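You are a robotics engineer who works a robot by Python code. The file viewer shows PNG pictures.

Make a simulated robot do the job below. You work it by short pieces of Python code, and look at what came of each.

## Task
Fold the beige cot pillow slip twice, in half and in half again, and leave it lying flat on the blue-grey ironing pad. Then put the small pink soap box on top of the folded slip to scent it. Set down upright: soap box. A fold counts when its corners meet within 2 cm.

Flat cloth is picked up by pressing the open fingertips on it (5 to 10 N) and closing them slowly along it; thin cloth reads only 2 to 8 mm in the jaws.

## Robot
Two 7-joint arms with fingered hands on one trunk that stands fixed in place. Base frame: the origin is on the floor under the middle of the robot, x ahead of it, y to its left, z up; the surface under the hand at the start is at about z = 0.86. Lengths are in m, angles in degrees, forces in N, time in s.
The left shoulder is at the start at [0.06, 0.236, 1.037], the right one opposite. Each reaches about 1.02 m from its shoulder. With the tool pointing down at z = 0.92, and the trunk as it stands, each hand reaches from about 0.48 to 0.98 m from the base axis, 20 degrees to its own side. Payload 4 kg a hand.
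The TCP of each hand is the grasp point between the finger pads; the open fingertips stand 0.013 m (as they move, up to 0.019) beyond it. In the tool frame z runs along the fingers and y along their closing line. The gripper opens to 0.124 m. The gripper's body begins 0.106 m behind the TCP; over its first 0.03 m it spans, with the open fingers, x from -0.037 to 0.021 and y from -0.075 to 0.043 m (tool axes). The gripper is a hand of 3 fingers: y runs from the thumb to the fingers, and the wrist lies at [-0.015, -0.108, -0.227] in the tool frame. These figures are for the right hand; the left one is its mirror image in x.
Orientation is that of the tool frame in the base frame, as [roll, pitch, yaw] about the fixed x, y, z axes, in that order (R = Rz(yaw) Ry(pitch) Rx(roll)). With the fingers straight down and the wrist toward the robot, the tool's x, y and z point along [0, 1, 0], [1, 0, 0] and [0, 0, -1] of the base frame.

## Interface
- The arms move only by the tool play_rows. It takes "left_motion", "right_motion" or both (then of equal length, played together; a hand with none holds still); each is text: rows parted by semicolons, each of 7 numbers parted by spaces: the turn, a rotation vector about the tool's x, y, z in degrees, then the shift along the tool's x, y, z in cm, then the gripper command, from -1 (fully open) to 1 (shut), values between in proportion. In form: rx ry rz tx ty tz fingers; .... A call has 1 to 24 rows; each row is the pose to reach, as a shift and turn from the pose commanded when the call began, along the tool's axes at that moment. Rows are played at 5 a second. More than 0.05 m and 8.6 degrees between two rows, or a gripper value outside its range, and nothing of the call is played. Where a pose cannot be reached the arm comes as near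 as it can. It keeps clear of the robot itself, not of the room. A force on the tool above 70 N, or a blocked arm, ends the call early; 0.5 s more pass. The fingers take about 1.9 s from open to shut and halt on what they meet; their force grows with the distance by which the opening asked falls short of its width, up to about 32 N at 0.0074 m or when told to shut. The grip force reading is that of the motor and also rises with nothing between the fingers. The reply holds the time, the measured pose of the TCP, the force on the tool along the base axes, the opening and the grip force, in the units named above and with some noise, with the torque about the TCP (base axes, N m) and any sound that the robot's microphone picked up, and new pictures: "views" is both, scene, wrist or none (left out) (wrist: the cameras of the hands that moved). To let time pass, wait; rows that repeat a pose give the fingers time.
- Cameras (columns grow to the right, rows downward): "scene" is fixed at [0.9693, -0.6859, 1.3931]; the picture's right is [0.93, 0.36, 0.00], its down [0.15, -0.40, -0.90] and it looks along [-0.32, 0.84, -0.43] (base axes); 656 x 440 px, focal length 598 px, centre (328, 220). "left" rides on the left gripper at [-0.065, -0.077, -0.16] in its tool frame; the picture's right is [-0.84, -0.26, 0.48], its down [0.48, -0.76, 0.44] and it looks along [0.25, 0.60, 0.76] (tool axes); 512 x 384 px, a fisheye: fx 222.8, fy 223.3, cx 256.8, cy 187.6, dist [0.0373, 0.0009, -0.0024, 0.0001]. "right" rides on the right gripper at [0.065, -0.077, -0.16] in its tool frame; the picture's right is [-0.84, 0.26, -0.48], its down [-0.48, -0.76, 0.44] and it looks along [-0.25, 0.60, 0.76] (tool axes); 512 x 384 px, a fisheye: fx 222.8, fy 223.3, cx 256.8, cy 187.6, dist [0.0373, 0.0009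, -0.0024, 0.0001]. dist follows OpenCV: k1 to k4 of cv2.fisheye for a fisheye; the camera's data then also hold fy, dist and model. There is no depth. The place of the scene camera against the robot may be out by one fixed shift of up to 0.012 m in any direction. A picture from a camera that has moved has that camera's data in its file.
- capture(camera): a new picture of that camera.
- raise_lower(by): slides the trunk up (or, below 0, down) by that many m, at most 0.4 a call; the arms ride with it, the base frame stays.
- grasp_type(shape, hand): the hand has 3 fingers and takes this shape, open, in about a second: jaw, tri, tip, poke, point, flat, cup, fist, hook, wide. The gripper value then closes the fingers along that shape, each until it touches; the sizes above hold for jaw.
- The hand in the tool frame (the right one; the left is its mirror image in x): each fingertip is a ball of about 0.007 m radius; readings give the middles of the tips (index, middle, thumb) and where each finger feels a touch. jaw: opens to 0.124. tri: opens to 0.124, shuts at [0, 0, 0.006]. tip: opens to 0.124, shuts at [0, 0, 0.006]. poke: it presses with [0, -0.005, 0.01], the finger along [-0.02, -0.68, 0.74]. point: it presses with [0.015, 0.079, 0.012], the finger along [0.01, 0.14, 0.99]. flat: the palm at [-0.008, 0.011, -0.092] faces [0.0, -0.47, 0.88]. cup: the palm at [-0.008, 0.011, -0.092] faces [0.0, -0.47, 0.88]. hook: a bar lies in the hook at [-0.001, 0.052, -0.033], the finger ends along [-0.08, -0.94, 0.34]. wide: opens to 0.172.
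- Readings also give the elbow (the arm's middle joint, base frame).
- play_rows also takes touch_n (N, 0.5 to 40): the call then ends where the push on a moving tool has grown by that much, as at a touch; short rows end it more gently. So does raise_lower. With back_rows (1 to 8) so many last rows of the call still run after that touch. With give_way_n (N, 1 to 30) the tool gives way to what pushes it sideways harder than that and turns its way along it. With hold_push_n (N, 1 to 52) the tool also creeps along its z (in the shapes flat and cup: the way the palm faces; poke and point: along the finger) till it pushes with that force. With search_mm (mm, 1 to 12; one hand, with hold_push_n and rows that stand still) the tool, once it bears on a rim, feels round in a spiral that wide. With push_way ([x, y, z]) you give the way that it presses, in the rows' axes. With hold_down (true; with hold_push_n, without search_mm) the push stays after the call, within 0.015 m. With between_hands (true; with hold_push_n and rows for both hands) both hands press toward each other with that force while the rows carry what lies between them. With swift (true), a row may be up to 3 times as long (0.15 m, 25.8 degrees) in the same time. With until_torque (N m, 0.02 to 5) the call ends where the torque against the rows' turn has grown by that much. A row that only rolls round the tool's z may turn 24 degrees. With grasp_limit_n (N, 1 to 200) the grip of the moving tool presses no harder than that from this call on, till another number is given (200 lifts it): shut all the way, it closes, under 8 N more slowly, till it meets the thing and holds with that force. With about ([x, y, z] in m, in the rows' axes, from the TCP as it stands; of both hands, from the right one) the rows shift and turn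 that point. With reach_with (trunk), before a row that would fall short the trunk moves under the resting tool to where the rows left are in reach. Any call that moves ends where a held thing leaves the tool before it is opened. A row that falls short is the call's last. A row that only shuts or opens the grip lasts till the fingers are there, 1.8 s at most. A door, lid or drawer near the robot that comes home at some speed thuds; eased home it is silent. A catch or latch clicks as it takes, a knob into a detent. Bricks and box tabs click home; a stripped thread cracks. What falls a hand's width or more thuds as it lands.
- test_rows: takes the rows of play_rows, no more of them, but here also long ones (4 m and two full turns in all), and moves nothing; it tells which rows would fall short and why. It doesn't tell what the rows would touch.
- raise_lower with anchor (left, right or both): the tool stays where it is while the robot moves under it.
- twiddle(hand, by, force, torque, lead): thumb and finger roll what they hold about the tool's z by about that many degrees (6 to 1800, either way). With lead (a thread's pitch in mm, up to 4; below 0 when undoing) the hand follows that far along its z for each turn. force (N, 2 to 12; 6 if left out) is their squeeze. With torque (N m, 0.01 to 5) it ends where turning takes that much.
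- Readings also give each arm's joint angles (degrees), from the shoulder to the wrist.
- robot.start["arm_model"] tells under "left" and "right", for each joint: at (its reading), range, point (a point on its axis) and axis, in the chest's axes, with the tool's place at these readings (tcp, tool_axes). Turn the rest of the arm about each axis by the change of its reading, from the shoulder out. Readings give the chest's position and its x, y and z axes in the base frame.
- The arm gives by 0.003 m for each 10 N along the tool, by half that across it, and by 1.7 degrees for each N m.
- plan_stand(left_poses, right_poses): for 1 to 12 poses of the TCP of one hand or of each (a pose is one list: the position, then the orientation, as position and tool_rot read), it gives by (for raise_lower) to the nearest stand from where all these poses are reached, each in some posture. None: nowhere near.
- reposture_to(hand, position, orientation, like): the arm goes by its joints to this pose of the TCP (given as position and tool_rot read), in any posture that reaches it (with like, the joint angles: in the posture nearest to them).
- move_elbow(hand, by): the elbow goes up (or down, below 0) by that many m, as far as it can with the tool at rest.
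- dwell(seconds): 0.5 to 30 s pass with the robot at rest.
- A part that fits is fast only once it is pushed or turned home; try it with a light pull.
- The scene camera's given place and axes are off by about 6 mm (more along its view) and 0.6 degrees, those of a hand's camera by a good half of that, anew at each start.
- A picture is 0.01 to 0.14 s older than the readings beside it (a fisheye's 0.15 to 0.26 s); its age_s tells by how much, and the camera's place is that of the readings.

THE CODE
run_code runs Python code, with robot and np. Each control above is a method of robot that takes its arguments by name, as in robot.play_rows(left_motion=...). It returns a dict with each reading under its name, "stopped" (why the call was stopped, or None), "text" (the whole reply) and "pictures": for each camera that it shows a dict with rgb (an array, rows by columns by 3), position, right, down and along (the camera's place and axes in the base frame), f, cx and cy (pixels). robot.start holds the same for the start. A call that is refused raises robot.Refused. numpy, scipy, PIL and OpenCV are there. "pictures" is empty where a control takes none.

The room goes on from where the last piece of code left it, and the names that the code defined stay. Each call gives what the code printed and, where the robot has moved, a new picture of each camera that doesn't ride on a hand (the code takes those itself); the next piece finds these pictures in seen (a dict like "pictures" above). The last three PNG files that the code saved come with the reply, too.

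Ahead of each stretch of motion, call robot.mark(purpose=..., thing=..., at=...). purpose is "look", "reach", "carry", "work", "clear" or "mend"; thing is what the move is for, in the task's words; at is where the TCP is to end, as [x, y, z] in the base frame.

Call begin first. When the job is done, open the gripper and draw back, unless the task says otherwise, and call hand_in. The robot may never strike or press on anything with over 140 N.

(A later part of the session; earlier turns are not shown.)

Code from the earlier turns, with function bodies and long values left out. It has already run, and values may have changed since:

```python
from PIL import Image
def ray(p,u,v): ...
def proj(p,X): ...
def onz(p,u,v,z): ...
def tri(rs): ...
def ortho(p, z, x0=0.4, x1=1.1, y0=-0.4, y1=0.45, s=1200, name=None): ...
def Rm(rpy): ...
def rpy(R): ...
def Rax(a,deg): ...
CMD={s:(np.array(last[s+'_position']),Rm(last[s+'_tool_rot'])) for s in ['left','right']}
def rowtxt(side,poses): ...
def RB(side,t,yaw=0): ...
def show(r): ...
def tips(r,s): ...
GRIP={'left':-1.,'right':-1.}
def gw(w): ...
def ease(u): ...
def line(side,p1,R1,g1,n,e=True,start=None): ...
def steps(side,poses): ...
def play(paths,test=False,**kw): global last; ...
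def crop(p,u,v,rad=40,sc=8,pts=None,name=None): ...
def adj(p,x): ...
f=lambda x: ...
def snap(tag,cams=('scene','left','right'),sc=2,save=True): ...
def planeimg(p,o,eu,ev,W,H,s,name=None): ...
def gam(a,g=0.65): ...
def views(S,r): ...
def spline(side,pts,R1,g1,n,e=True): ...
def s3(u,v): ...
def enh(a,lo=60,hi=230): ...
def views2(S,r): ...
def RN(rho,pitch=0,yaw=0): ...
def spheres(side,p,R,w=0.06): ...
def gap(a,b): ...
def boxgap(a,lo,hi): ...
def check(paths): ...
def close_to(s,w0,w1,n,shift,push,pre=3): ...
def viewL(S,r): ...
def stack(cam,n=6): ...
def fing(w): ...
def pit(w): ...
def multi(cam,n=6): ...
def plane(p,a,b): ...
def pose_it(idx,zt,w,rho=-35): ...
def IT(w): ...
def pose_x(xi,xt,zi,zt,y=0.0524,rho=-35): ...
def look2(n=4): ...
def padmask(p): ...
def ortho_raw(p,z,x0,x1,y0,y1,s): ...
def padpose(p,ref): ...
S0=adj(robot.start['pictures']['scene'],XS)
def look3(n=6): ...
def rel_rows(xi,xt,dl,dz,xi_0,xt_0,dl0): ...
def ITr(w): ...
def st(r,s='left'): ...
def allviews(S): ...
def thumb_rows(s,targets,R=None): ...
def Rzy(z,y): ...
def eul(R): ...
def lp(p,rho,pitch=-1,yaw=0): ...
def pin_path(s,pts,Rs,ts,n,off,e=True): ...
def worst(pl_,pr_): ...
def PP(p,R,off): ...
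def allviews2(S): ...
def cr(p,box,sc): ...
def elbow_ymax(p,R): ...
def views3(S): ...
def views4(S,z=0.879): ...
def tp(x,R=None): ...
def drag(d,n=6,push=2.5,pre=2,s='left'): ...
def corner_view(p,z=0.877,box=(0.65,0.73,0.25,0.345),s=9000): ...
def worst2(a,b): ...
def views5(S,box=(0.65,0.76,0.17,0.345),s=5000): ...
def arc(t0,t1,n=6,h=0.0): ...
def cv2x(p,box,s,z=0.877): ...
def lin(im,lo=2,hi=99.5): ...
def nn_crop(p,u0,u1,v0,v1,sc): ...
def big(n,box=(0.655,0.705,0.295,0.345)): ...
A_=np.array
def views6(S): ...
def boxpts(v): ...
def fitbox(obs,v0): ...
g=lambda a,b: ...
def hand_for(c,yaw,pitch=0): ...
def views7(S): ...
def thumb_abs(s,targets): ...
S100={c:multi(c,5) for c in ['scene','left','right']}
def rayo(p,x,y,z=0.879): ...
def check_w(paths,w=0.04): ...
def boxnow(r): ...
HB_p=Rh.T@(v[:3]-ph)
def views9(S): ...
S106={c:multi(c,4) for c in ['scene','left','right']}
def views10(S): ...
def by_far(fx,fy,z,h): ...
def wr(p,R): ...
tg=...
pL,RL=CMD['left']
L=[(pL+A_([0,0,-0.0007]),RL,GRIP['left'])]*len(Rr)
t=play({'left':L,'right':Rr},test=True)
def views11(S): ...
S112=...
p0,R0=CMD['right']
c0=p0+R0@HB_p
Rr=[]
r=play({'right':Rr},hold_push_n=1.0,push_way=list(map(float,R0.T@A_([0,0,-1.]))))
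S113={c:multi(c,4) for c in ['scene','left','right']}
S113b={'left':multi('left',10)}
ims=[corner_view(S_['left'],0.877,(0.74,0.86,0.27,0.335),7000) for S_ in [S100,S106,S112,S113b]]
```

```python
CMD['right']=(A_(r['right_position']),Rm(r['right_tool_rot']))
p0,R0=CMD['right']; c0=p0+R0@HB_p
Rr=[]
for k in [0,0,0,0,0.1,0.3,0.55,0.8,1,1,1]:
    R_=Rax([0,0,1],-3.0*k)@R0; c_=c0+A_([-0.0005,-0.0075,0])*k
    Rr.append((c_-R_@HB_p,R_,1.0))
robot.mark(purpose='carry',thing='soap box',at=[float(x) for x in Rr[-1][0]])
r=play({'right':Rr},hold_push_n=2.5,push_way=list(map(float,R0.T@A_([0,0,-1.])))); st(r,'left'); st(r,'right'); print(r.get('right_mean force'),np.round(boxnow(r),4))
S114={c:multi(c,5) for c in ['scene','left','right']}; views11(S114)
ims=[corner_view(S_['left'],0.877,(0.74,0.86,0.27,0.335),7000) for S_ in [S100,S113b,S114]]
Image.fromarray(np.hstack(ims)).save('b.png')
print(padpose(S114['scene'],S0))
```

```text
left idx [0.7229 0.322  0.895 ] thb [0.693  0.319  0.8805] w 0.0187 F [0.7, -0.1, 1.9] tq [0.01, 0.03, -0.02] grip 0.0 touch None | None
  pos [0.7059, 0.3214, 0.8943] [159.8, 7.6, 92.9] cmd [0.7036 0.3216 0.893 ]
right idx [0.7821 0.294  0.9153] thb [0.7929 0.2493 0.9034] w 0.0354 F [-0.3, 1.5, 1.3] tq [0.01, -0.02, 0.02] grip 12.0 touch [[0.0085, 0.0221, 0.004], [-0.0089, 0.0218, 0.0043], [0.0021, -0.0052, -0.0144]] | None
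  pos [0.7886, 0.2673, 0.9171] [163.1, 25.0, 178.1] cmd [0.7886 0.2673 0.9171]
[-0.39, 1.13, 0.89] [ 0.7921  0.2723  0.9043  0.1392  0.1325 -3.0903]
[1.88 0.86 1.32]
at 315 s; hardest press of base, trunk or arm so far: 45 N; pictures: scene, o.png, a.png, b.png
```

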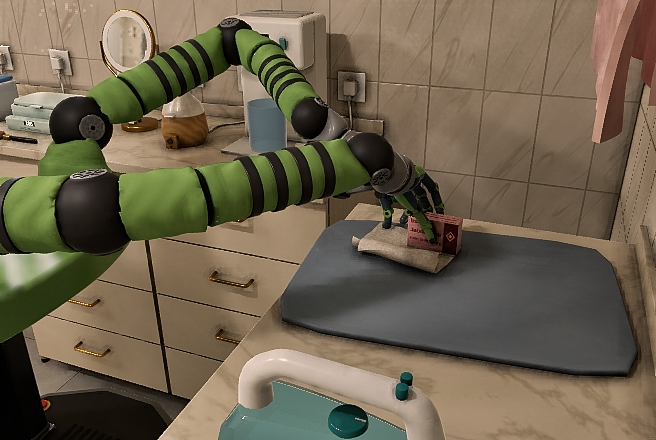

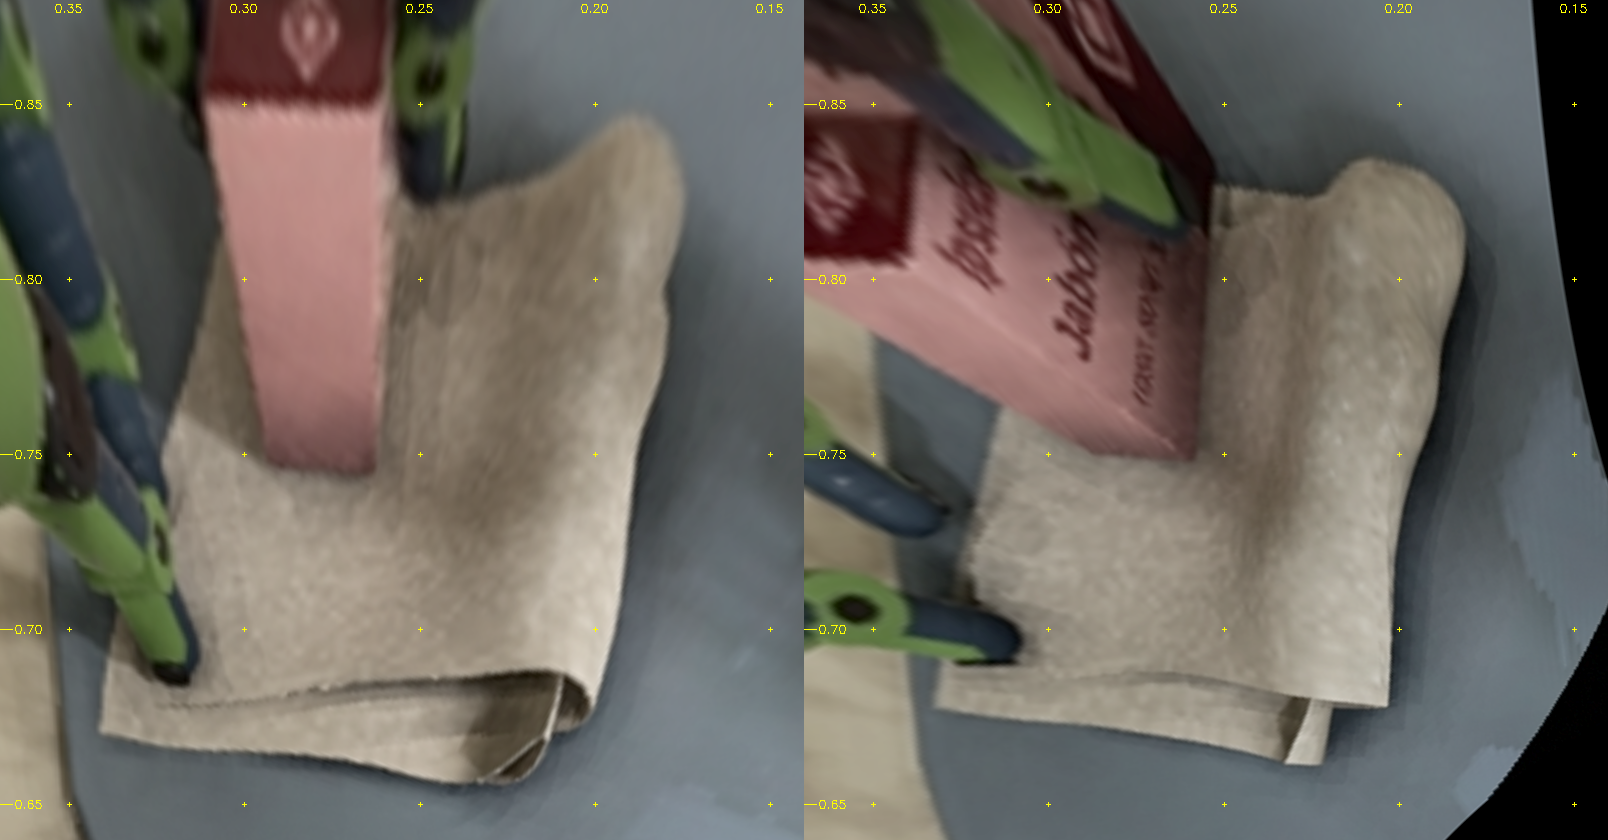

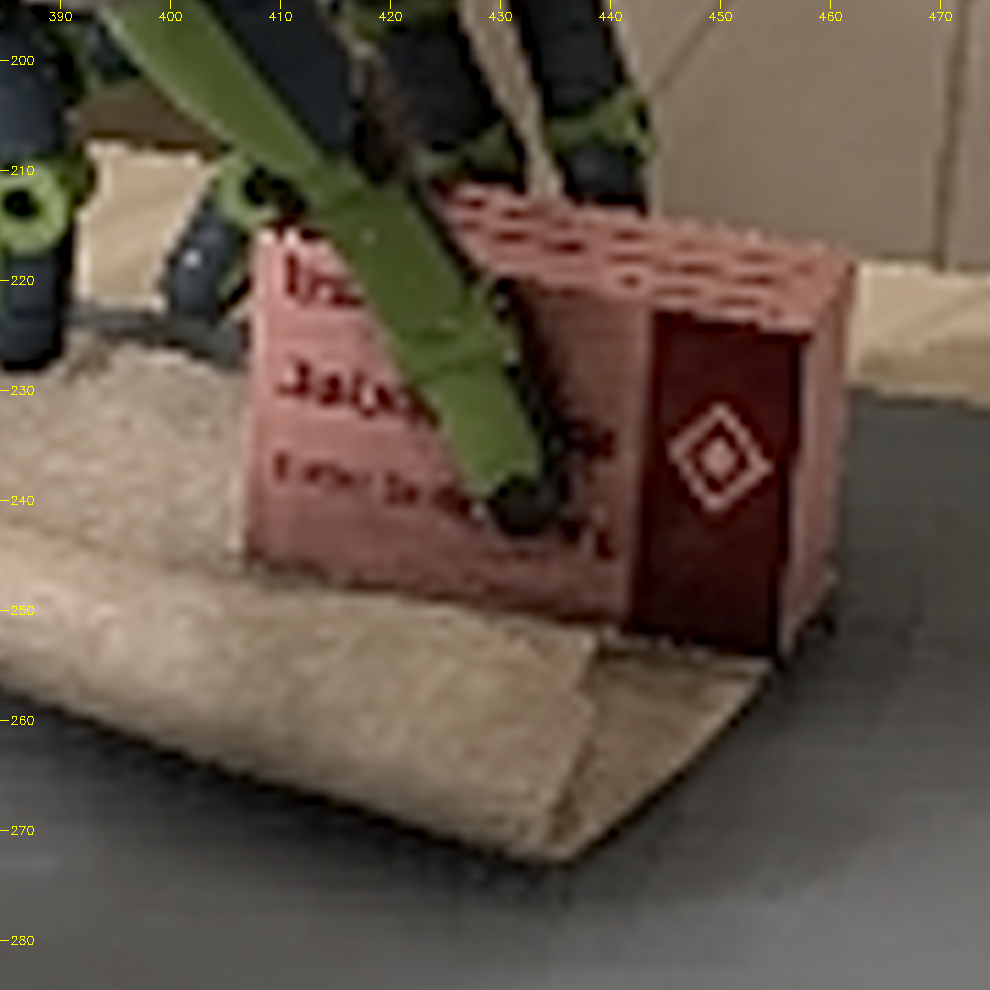

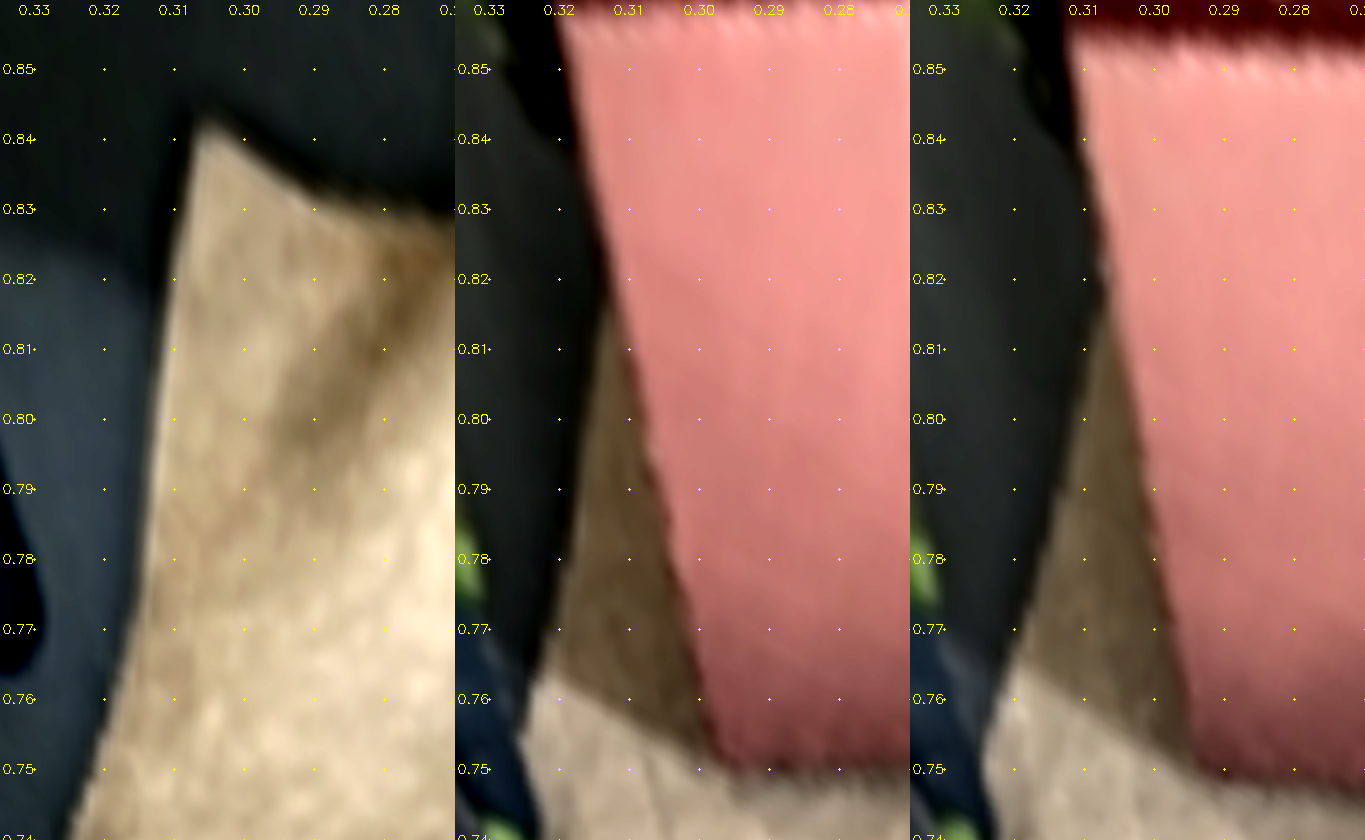

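```python
p0,R0=CMD['right']
p1=p0+A_([0,0.001,0.0005])
Rr=[(p1,R0,gw(0.040)),(p1,R0,gw(0.047)),(p1,R0,gw(0.055)),(p1+[0,0,0.002],R0,gw(0.062)),(p1+[0,0,0.009],R0,gw(0.064)),(p1+[0,-0.0005,0.024],R0,gw(0.066)),(p1+[-0.001,-0.001,0.044],R0,gw(0.068)),(p1+[-0.002,-0.002,0.064],R0,gw(0.07)),(p1+[-0.003,-0.004,0.08],R0,gw(0.07)),(p1+[-0.003,-0.005,0.087],R0,gw(0.07))]
check({'right':Rr})
t=play({'right':Rr},test=True)
if 'every row is in reach' in t['text']:
    robot.mark(purpose='clear',thing='soap box',at=[float(x) for x in Rr[-1][0]])
    r=play({'right':Rr}); st(r,'left'); st(r,'right')
    S115={c:multi(c,5) for c in ['scene','left','right']}
    Image.fromarray(gam(crop(S115['scene'],410,240,62,8),0.8)).save('a.png')
    Image.fromarray(gam(S115['right']['rgb'],0.85)).resize((1280,960),Image.LANCZOS).save('o.png')
    Image.fromarray(gam(crop(S115['left'],320,205,100,5),0.8)).save('b.png')
```

```text
hands [0.026 0.025 0.024 0.024 0.027 0.036 0.045 0.053 0.061 0.066]
right {'soap': np.float64(0.083), 'iron': np.float64(0.272), 'handle': np.float64(0.282)} top(body) 0.048
{'right': (np.float64(0.02), 0)}
every row is in reach
right fingertips at the last pose, as now bent (base frame): [[0.778, 0.291, 1.002], [0.793, 0.291, 1.011], [0.79, 0.245, 0.99]]
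left idx [0.7232 0.3221 0.8953] thb [0.692  0.3192 0.8813] w 0.0194 F [1.2, -0.7, 3.1] tq [-0.06, 0.01, 0.06] grip 0.0 touch None | None
  pos [0.7062, 0.3215, 0.8946] [159.8, 7.6, 92.9] cmd [0.7036 0.3216 0.893 ]
right idx [0.7775 0.3065 1.0095] thb [0.7929 0.2225 0.9885] w 0.0717 F [-0.6, 0.4, 0.0] tq [-0.02, -0.04, -0.03] grip 0.1 touch None | None
  pos [0.7869, 0.2634, 1.0054] [163.1, 25.0, 178.1] cmd [0.7856 0.2633 1.0046]
at 318 s; hardest press of base, trunk or arm so far: 45 N; pictures: scene, a.png, o.png, b.png
```

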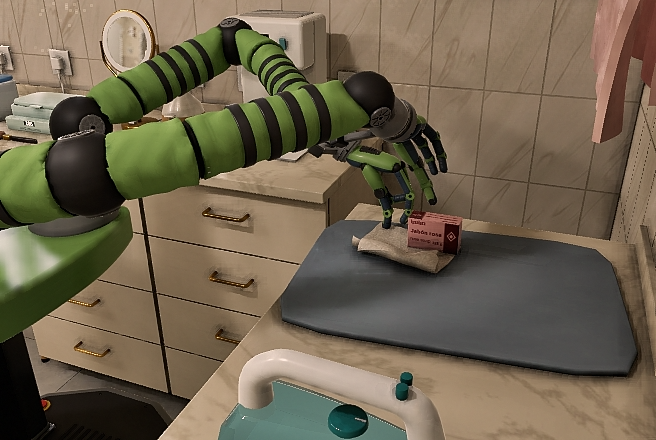

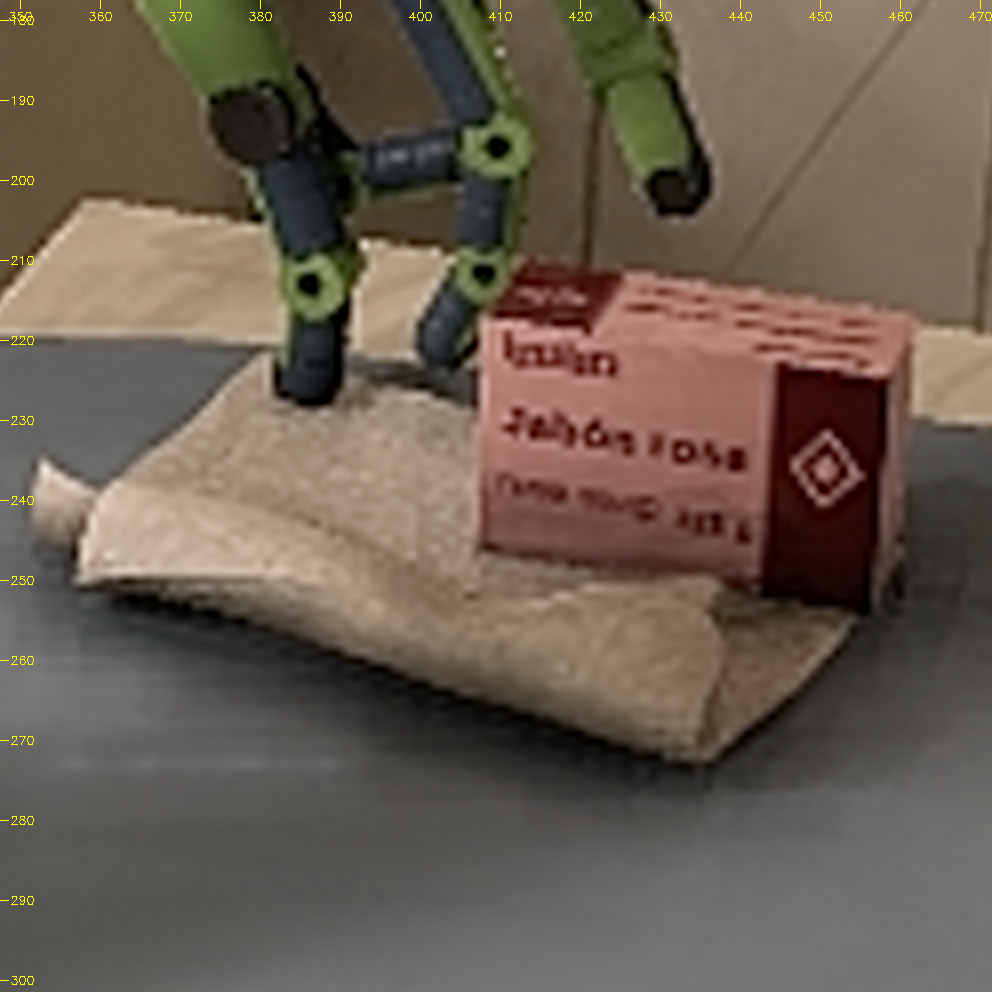

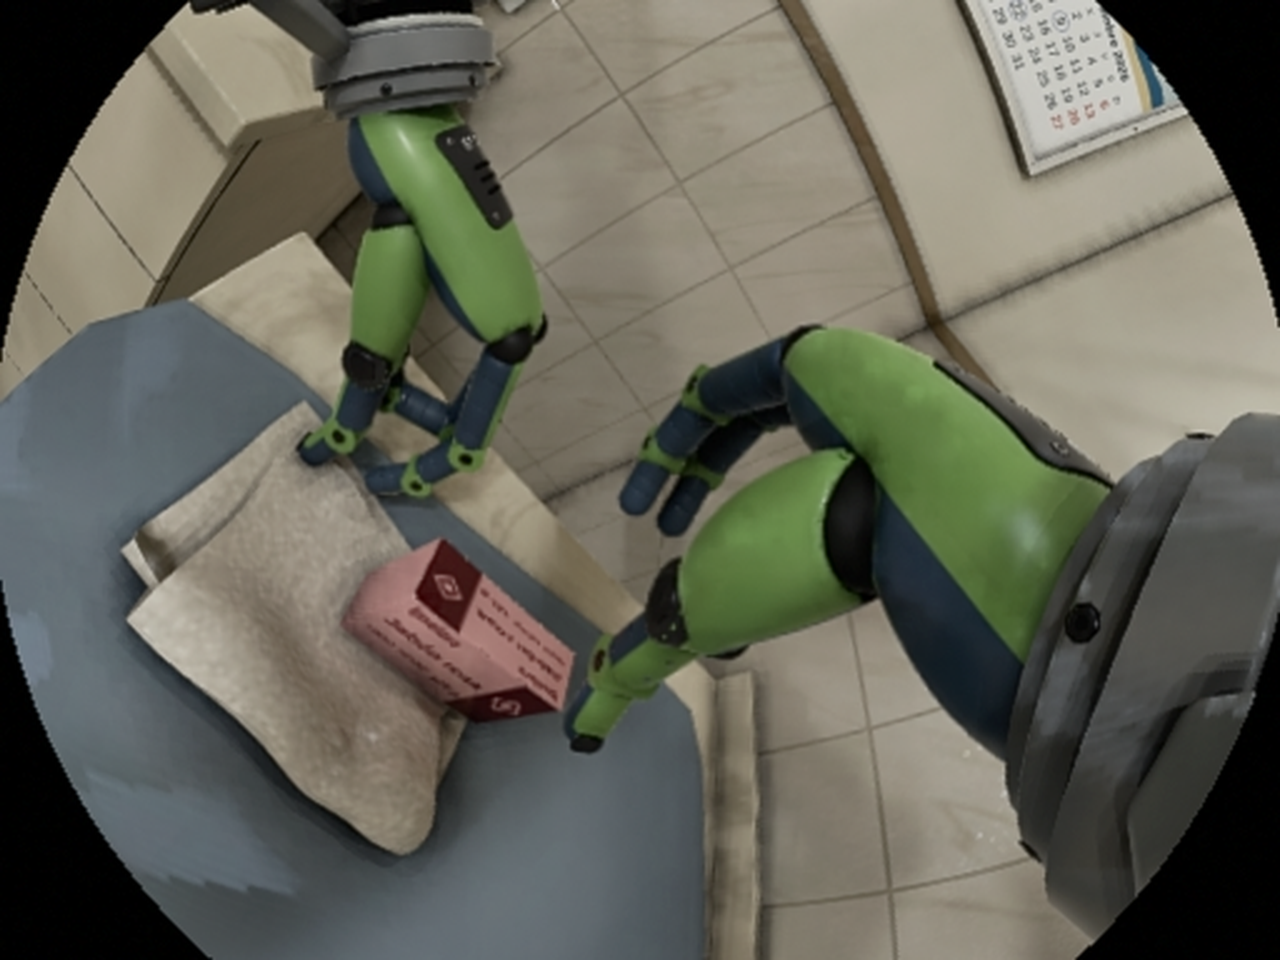

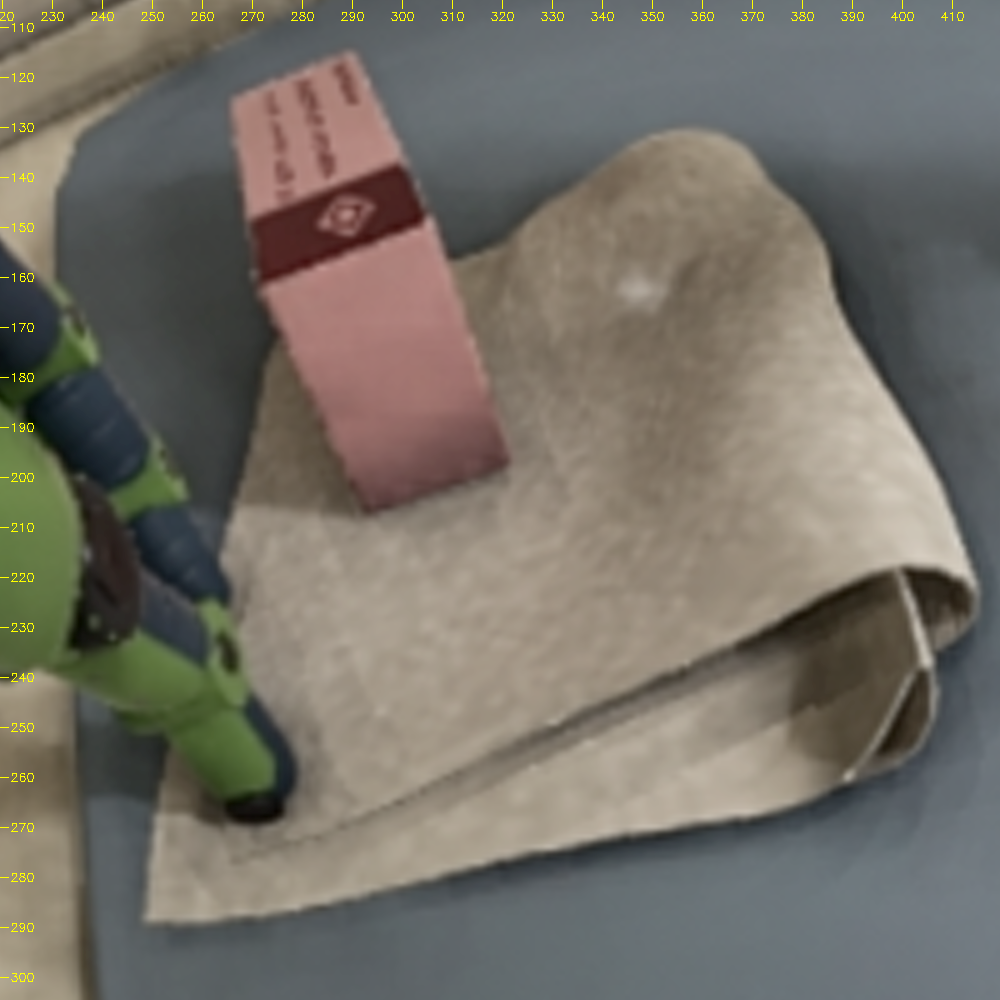

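```python
CMD['left']=(A_(r['left_position']),Rm(r['left_tool_rot']))
p0,R0=CMD['left']
L=[(p0+A_(d),R0,GRIP['left']) for d in [(0,0,0.003),(0,0,0.010),(0.001,0.001,0.022),(0.003,0.003,0.034),(0.004,0.004,0.04)]]
check({'left':L}); print([round(float(elbow_ymax(p,R)),3) for p,R,_ in L])
robot.mark(purpose='clear',thing='pillow slip',at=[float(x) for x in L[-1][0]])
r=play({'left':L}); st(r,'left')
S116={c:multi(c,8) for c in ['scene','left','right']}
box=(0.65,0.73,0.27,0.36)
Image.fromarray(np.hstack([corner_view(S116['left'],0.876,box,8500),corner_view(S116['right'],0.876,box,8500)])).save('b.png')
a=ortho(S116['left'],0.877,0.64,0.88,0.14,0.37,3500); b=ortho(S116['right'],0.877,0.64,0.88,0.14,0.37,3500)
Image.fromarray(gam(np.hstack([a,b]),0.8)).save('o.png')
Image.fromarray(gam(crop(S116['scene'],410,240,62,8),0.8)).save('a.png')
```

```text
hands [0.061 0.057 0.05  0.044 0.042]
left {'soap': np.float64(0.216), 'iron': np.float64(0.444), 'handle': np.float64(0.477)} top(body) 0.031
[0.592, 0.592, 0.591, 0.591, 0.59]
left idx [0.7269 0.3255 0.9355] thb [0.6965 0.3214 0.9217] w 0.0197 F [0.3, 0.8, 0.1] tq [-0.03, -0.02, 0.02] grip 0.0 touch None | None
  pos [0.7099, 0.3248, 0.9348] [159.7, 7.6, 92.9] cmd [0.7102 0.3255 0.9346]
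at 320 s; hardest press of base, trunk or arm so far: 45 N; pictures: scene, b.png, o.png, a.png
```

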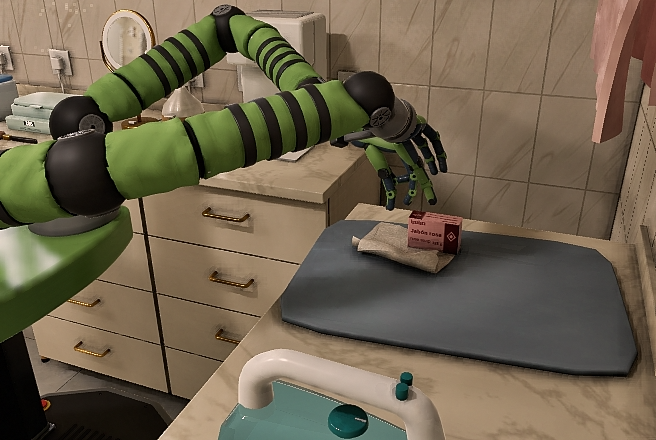

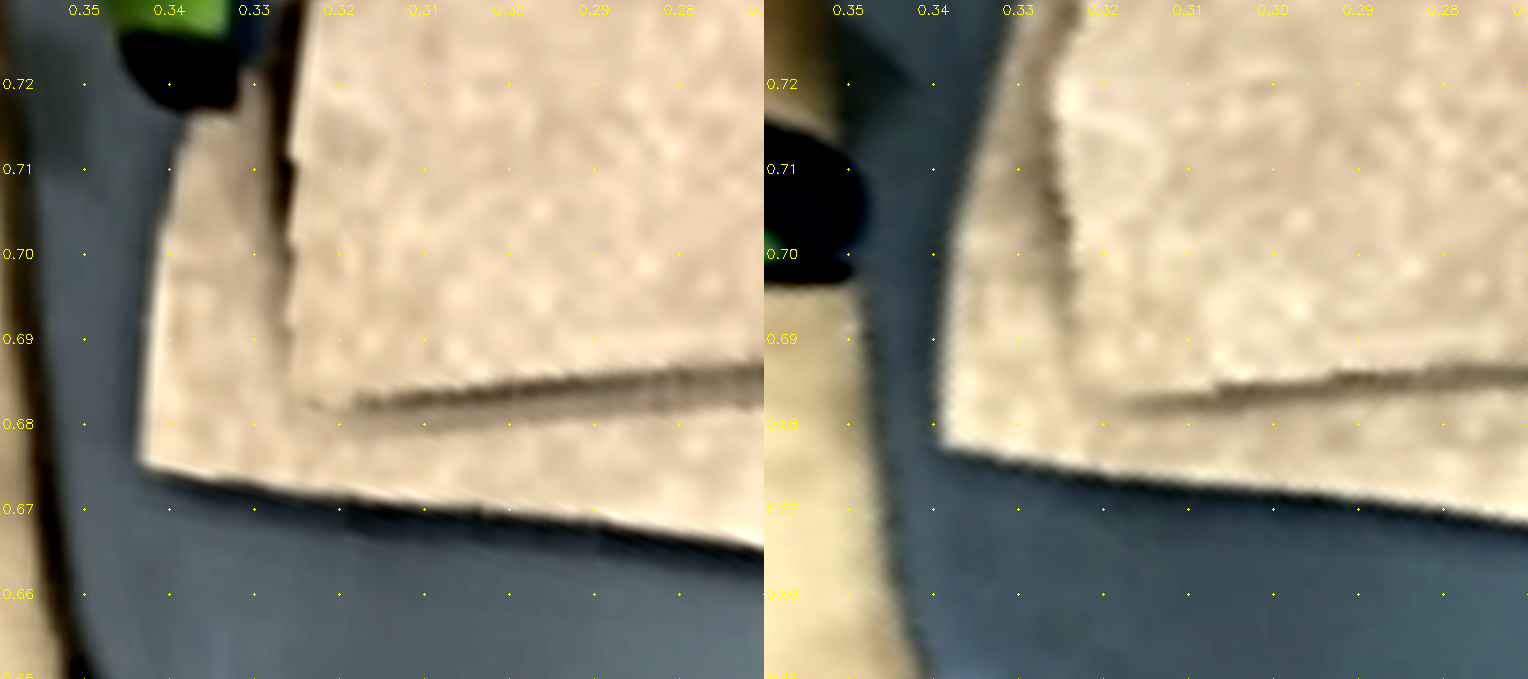

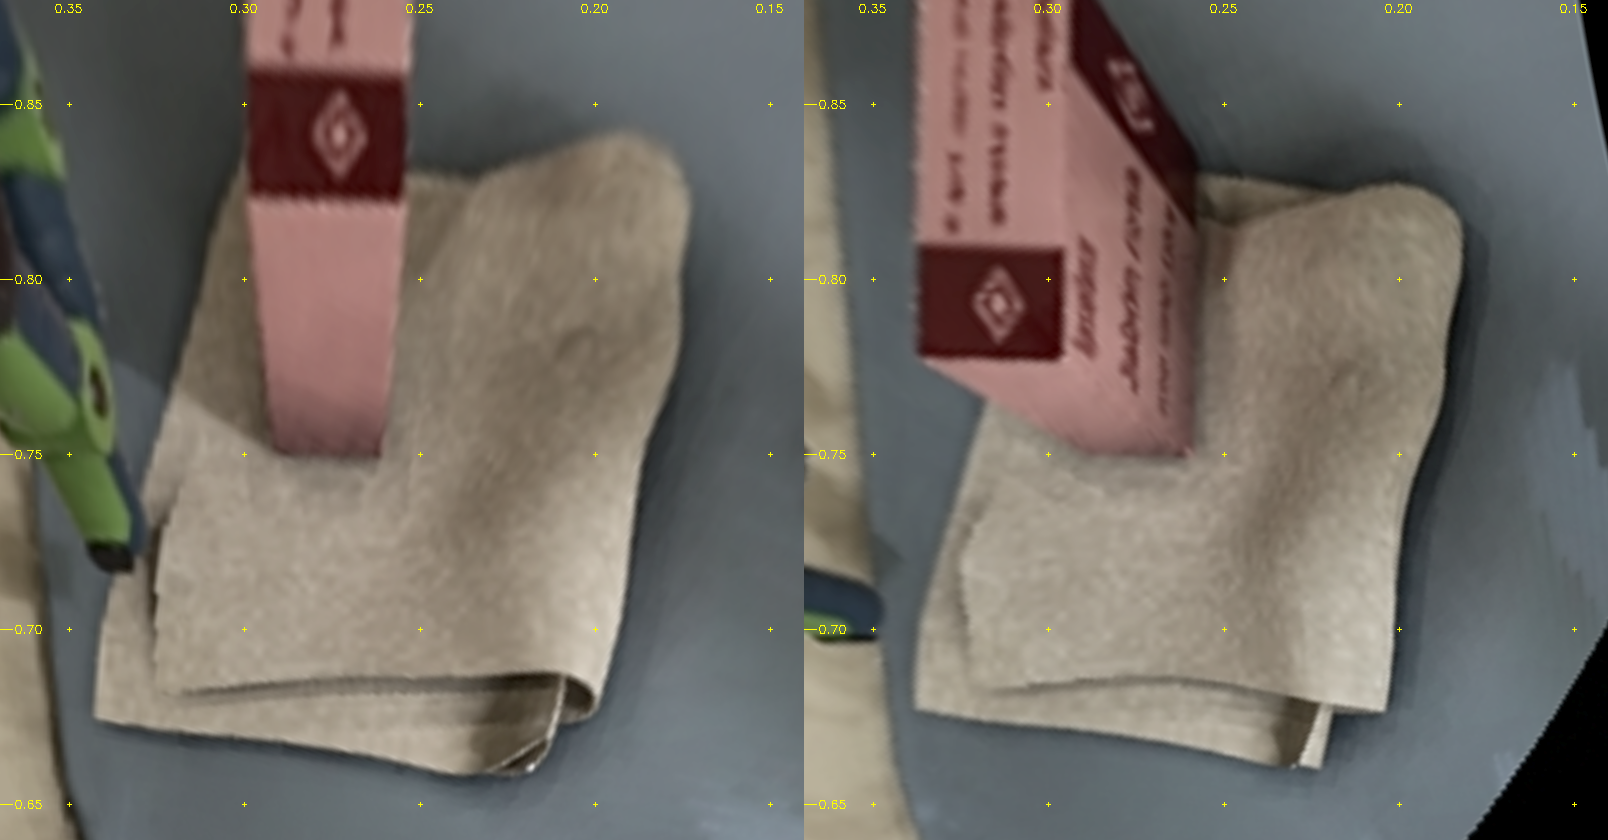

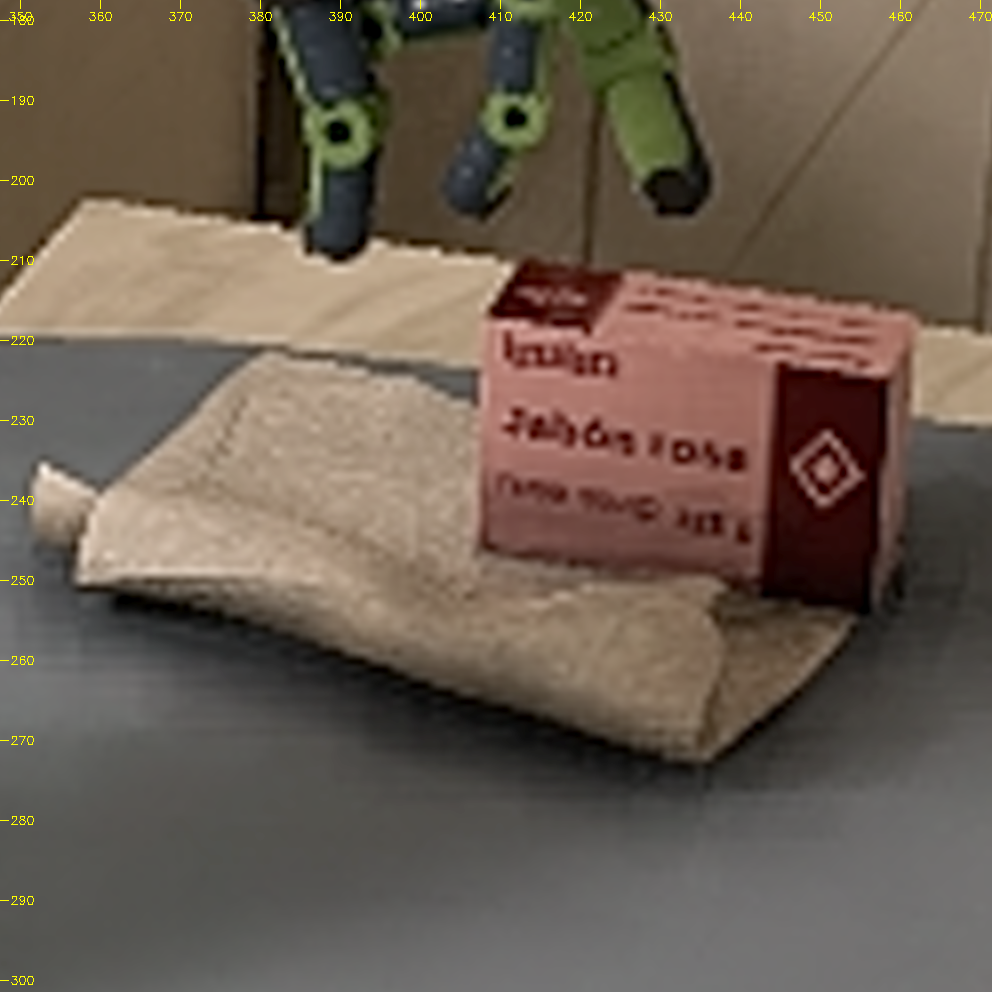

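```python
L=thumb_abs('left',[(0.696,0.319,0.914),(0.694,0.315,0.901),(0.6925,0.313,0.890),(0.692,0.3125,0.8845),(0.692,0.3125,0.882)])
check({'left':L})
robot.mark(purpose='mend',thing='pillow slip',at=[float(x) for x in L[-1][0]+A_([-0.004,0.012,0])])
r=play({'left':L}); st(r,'left')
CMD['left']=(A_(r['left_position']),Rm(r['left_tool_rot']))
p0,R0=CMD['left']
d=A_([-0.004,0.0125,0])
L=[(p0+d*k,R0,GRIP['left']) for k in [0,0,0,0.12,0.32,0.55,0.78,0.93,1,1]]
print([round(float(elbow_ymax(p,R)),3) for p,R,_ in L[-1:]])
r=play({'left':L},hold_push_n=2.0,push_way=list(map(float,R0.T@A_([0,0,-1.])))); st(r,'left')
def views12(S):
    box=(0.65,0.73,0.27,0.36)
    Image.fromarray(np.hstack([corner_view(S['left'],0.876,box,8500),corner_view(S['right'],0.876,box,8500)])).save('b.png')
    a=ortho(S['left'],0.877,0.64,0.88,0.14,0.37,3500); b=ortho(S['right'],0.877,0.64,0.88,0.14,0.37,3500)
    Image.fromarray(gam(np.hstack([a,b]),0.8)).save('o.png')
    Image.fromarray(gam(crop(S['scene'],410,240,62,8),0.8)).save('a.png')
S117={c:multi(c,6) for c in ['scene','left','right']}; views12(S117)
```

```text
hands [0.044 0.05  0.056 0.06  0.062]
left {'soap': np.float64(0.211), 'iron': np.float64(0.438), 'handle': np.float64(0.472)} top(body) 0.029
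left idx [0.7205 0.315  0.8944] thb [0.6907 0.312  0.8797] w 0.0194 F [0.0, 1.2, 1.4] tq [-0.04, 0.06, -0.01] grip 0.1 touch None | None
  pos [0.7035, 0.3143, 0.8937] [159.7, 7.6, 92.9] cmd [0.7054 0.3159 0.8951]
[0.596]
left idx [0.7175 0.3286 0.8944] thb [0.6877 0.3256 0.8797] w 0.0188 F [0.9, -1.2, 2.0] tq [-0.02, -0.01, -0.01] grip 0.0 touch None | None
  pos [0.7005, 0.3279, 0.8937] [159.7, 7.6, 92.9] cmd [0.7005 0.3279 0.8937]
at 323 s; hardest press of base, trunk or arm so far: 45 N; pictures: scene, b.png, o.png, a.png
```

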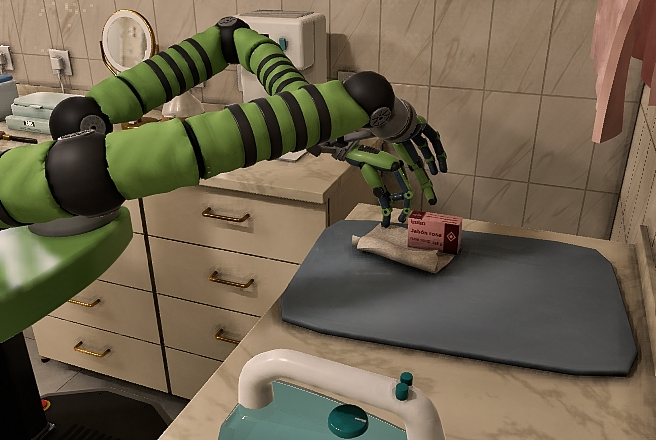

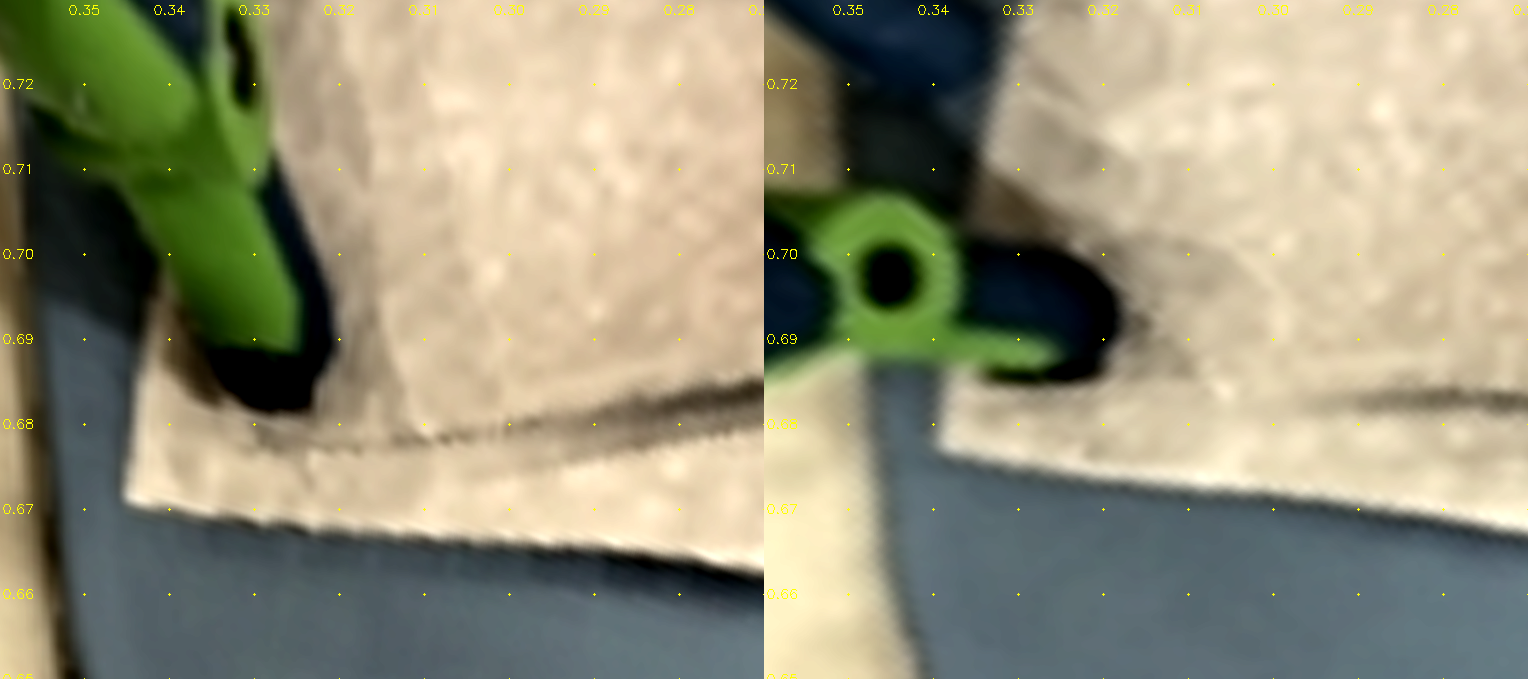

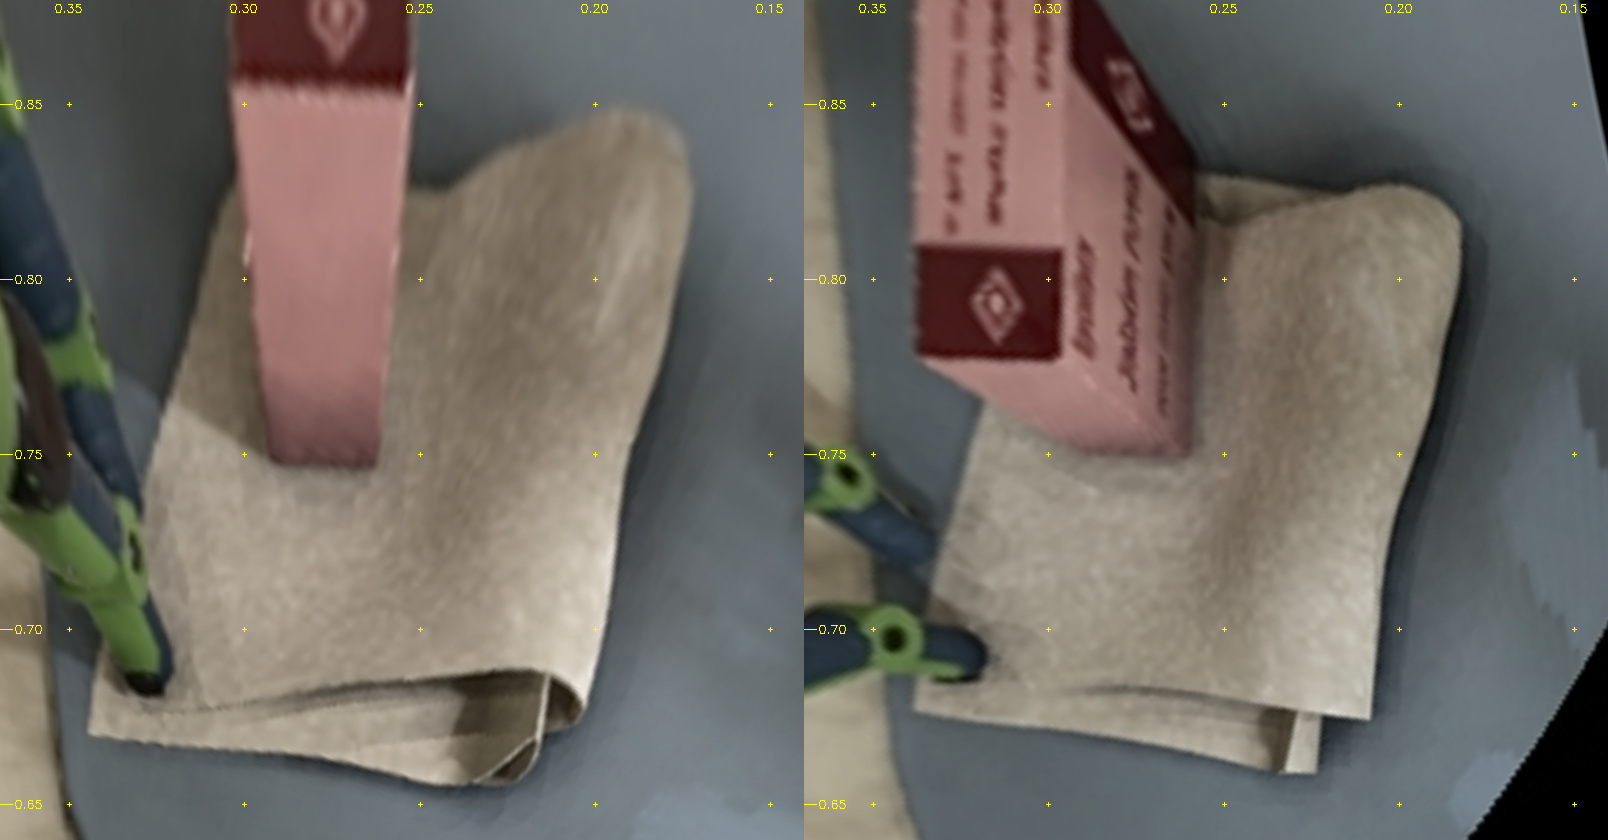

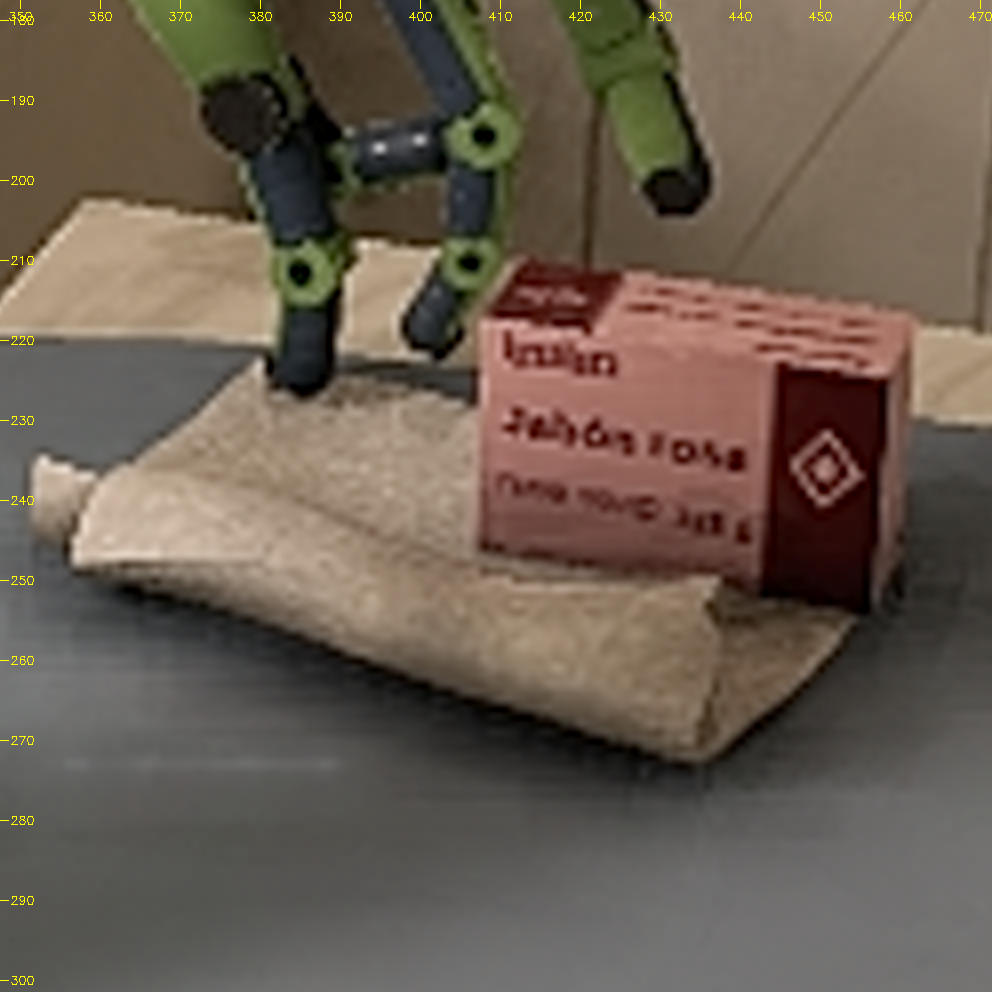

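```python
CMD['left']=(A_(r['left_position']),Rm(r['left_tool_rot']))
p0,R0=CMD['left']
L=[(p0+A_(d),R0,GRIP['left']) for d in [(0,0,0.002),(0,0,0.007),(0.001,0,0.018),(0.005,-0.001,0.032),(0.009,-0.002,0.041)]]
check({'left':L}); print([round(float(elbow_ymax(p,R)),3) for p,R,_ in L])
robot.mark(purpose='clear',thing='pillow slip',at=[float(x) for x in L[-1][0]])
r=play({'left':L}); st(r,'left')
S118={c:multi(c,8) for c in ['scene','left','right']}; views12(S118)
```

```text
hands [0.069 0.066 0.059 0.049 0.042]
left {'soap': np.float64(0.223), 'iron': np.float64(0.451), 'handle': np.float64(0.483)} top(body) 0.029
[0.596, 0.596, 0.595, 0.593, 0.591]
left idx [0.727  0.3258 0.9334] thb [0.6951 0.3217 0.9188] w 0.0204 F [-0.1, -0.4, 0.6] tq [0.01, 0.01, 0.0] grip 0.1 touch None | None
  pos [0.71, 0.3252, 0.9327] [159.8, 7.6, 92.8] cmd [0.7095 0.3259 0.9347]
at 325 s; hardest press of base, trunk or arm so far: 45 N; pictures: scene, b.png, o.png, a.png
```

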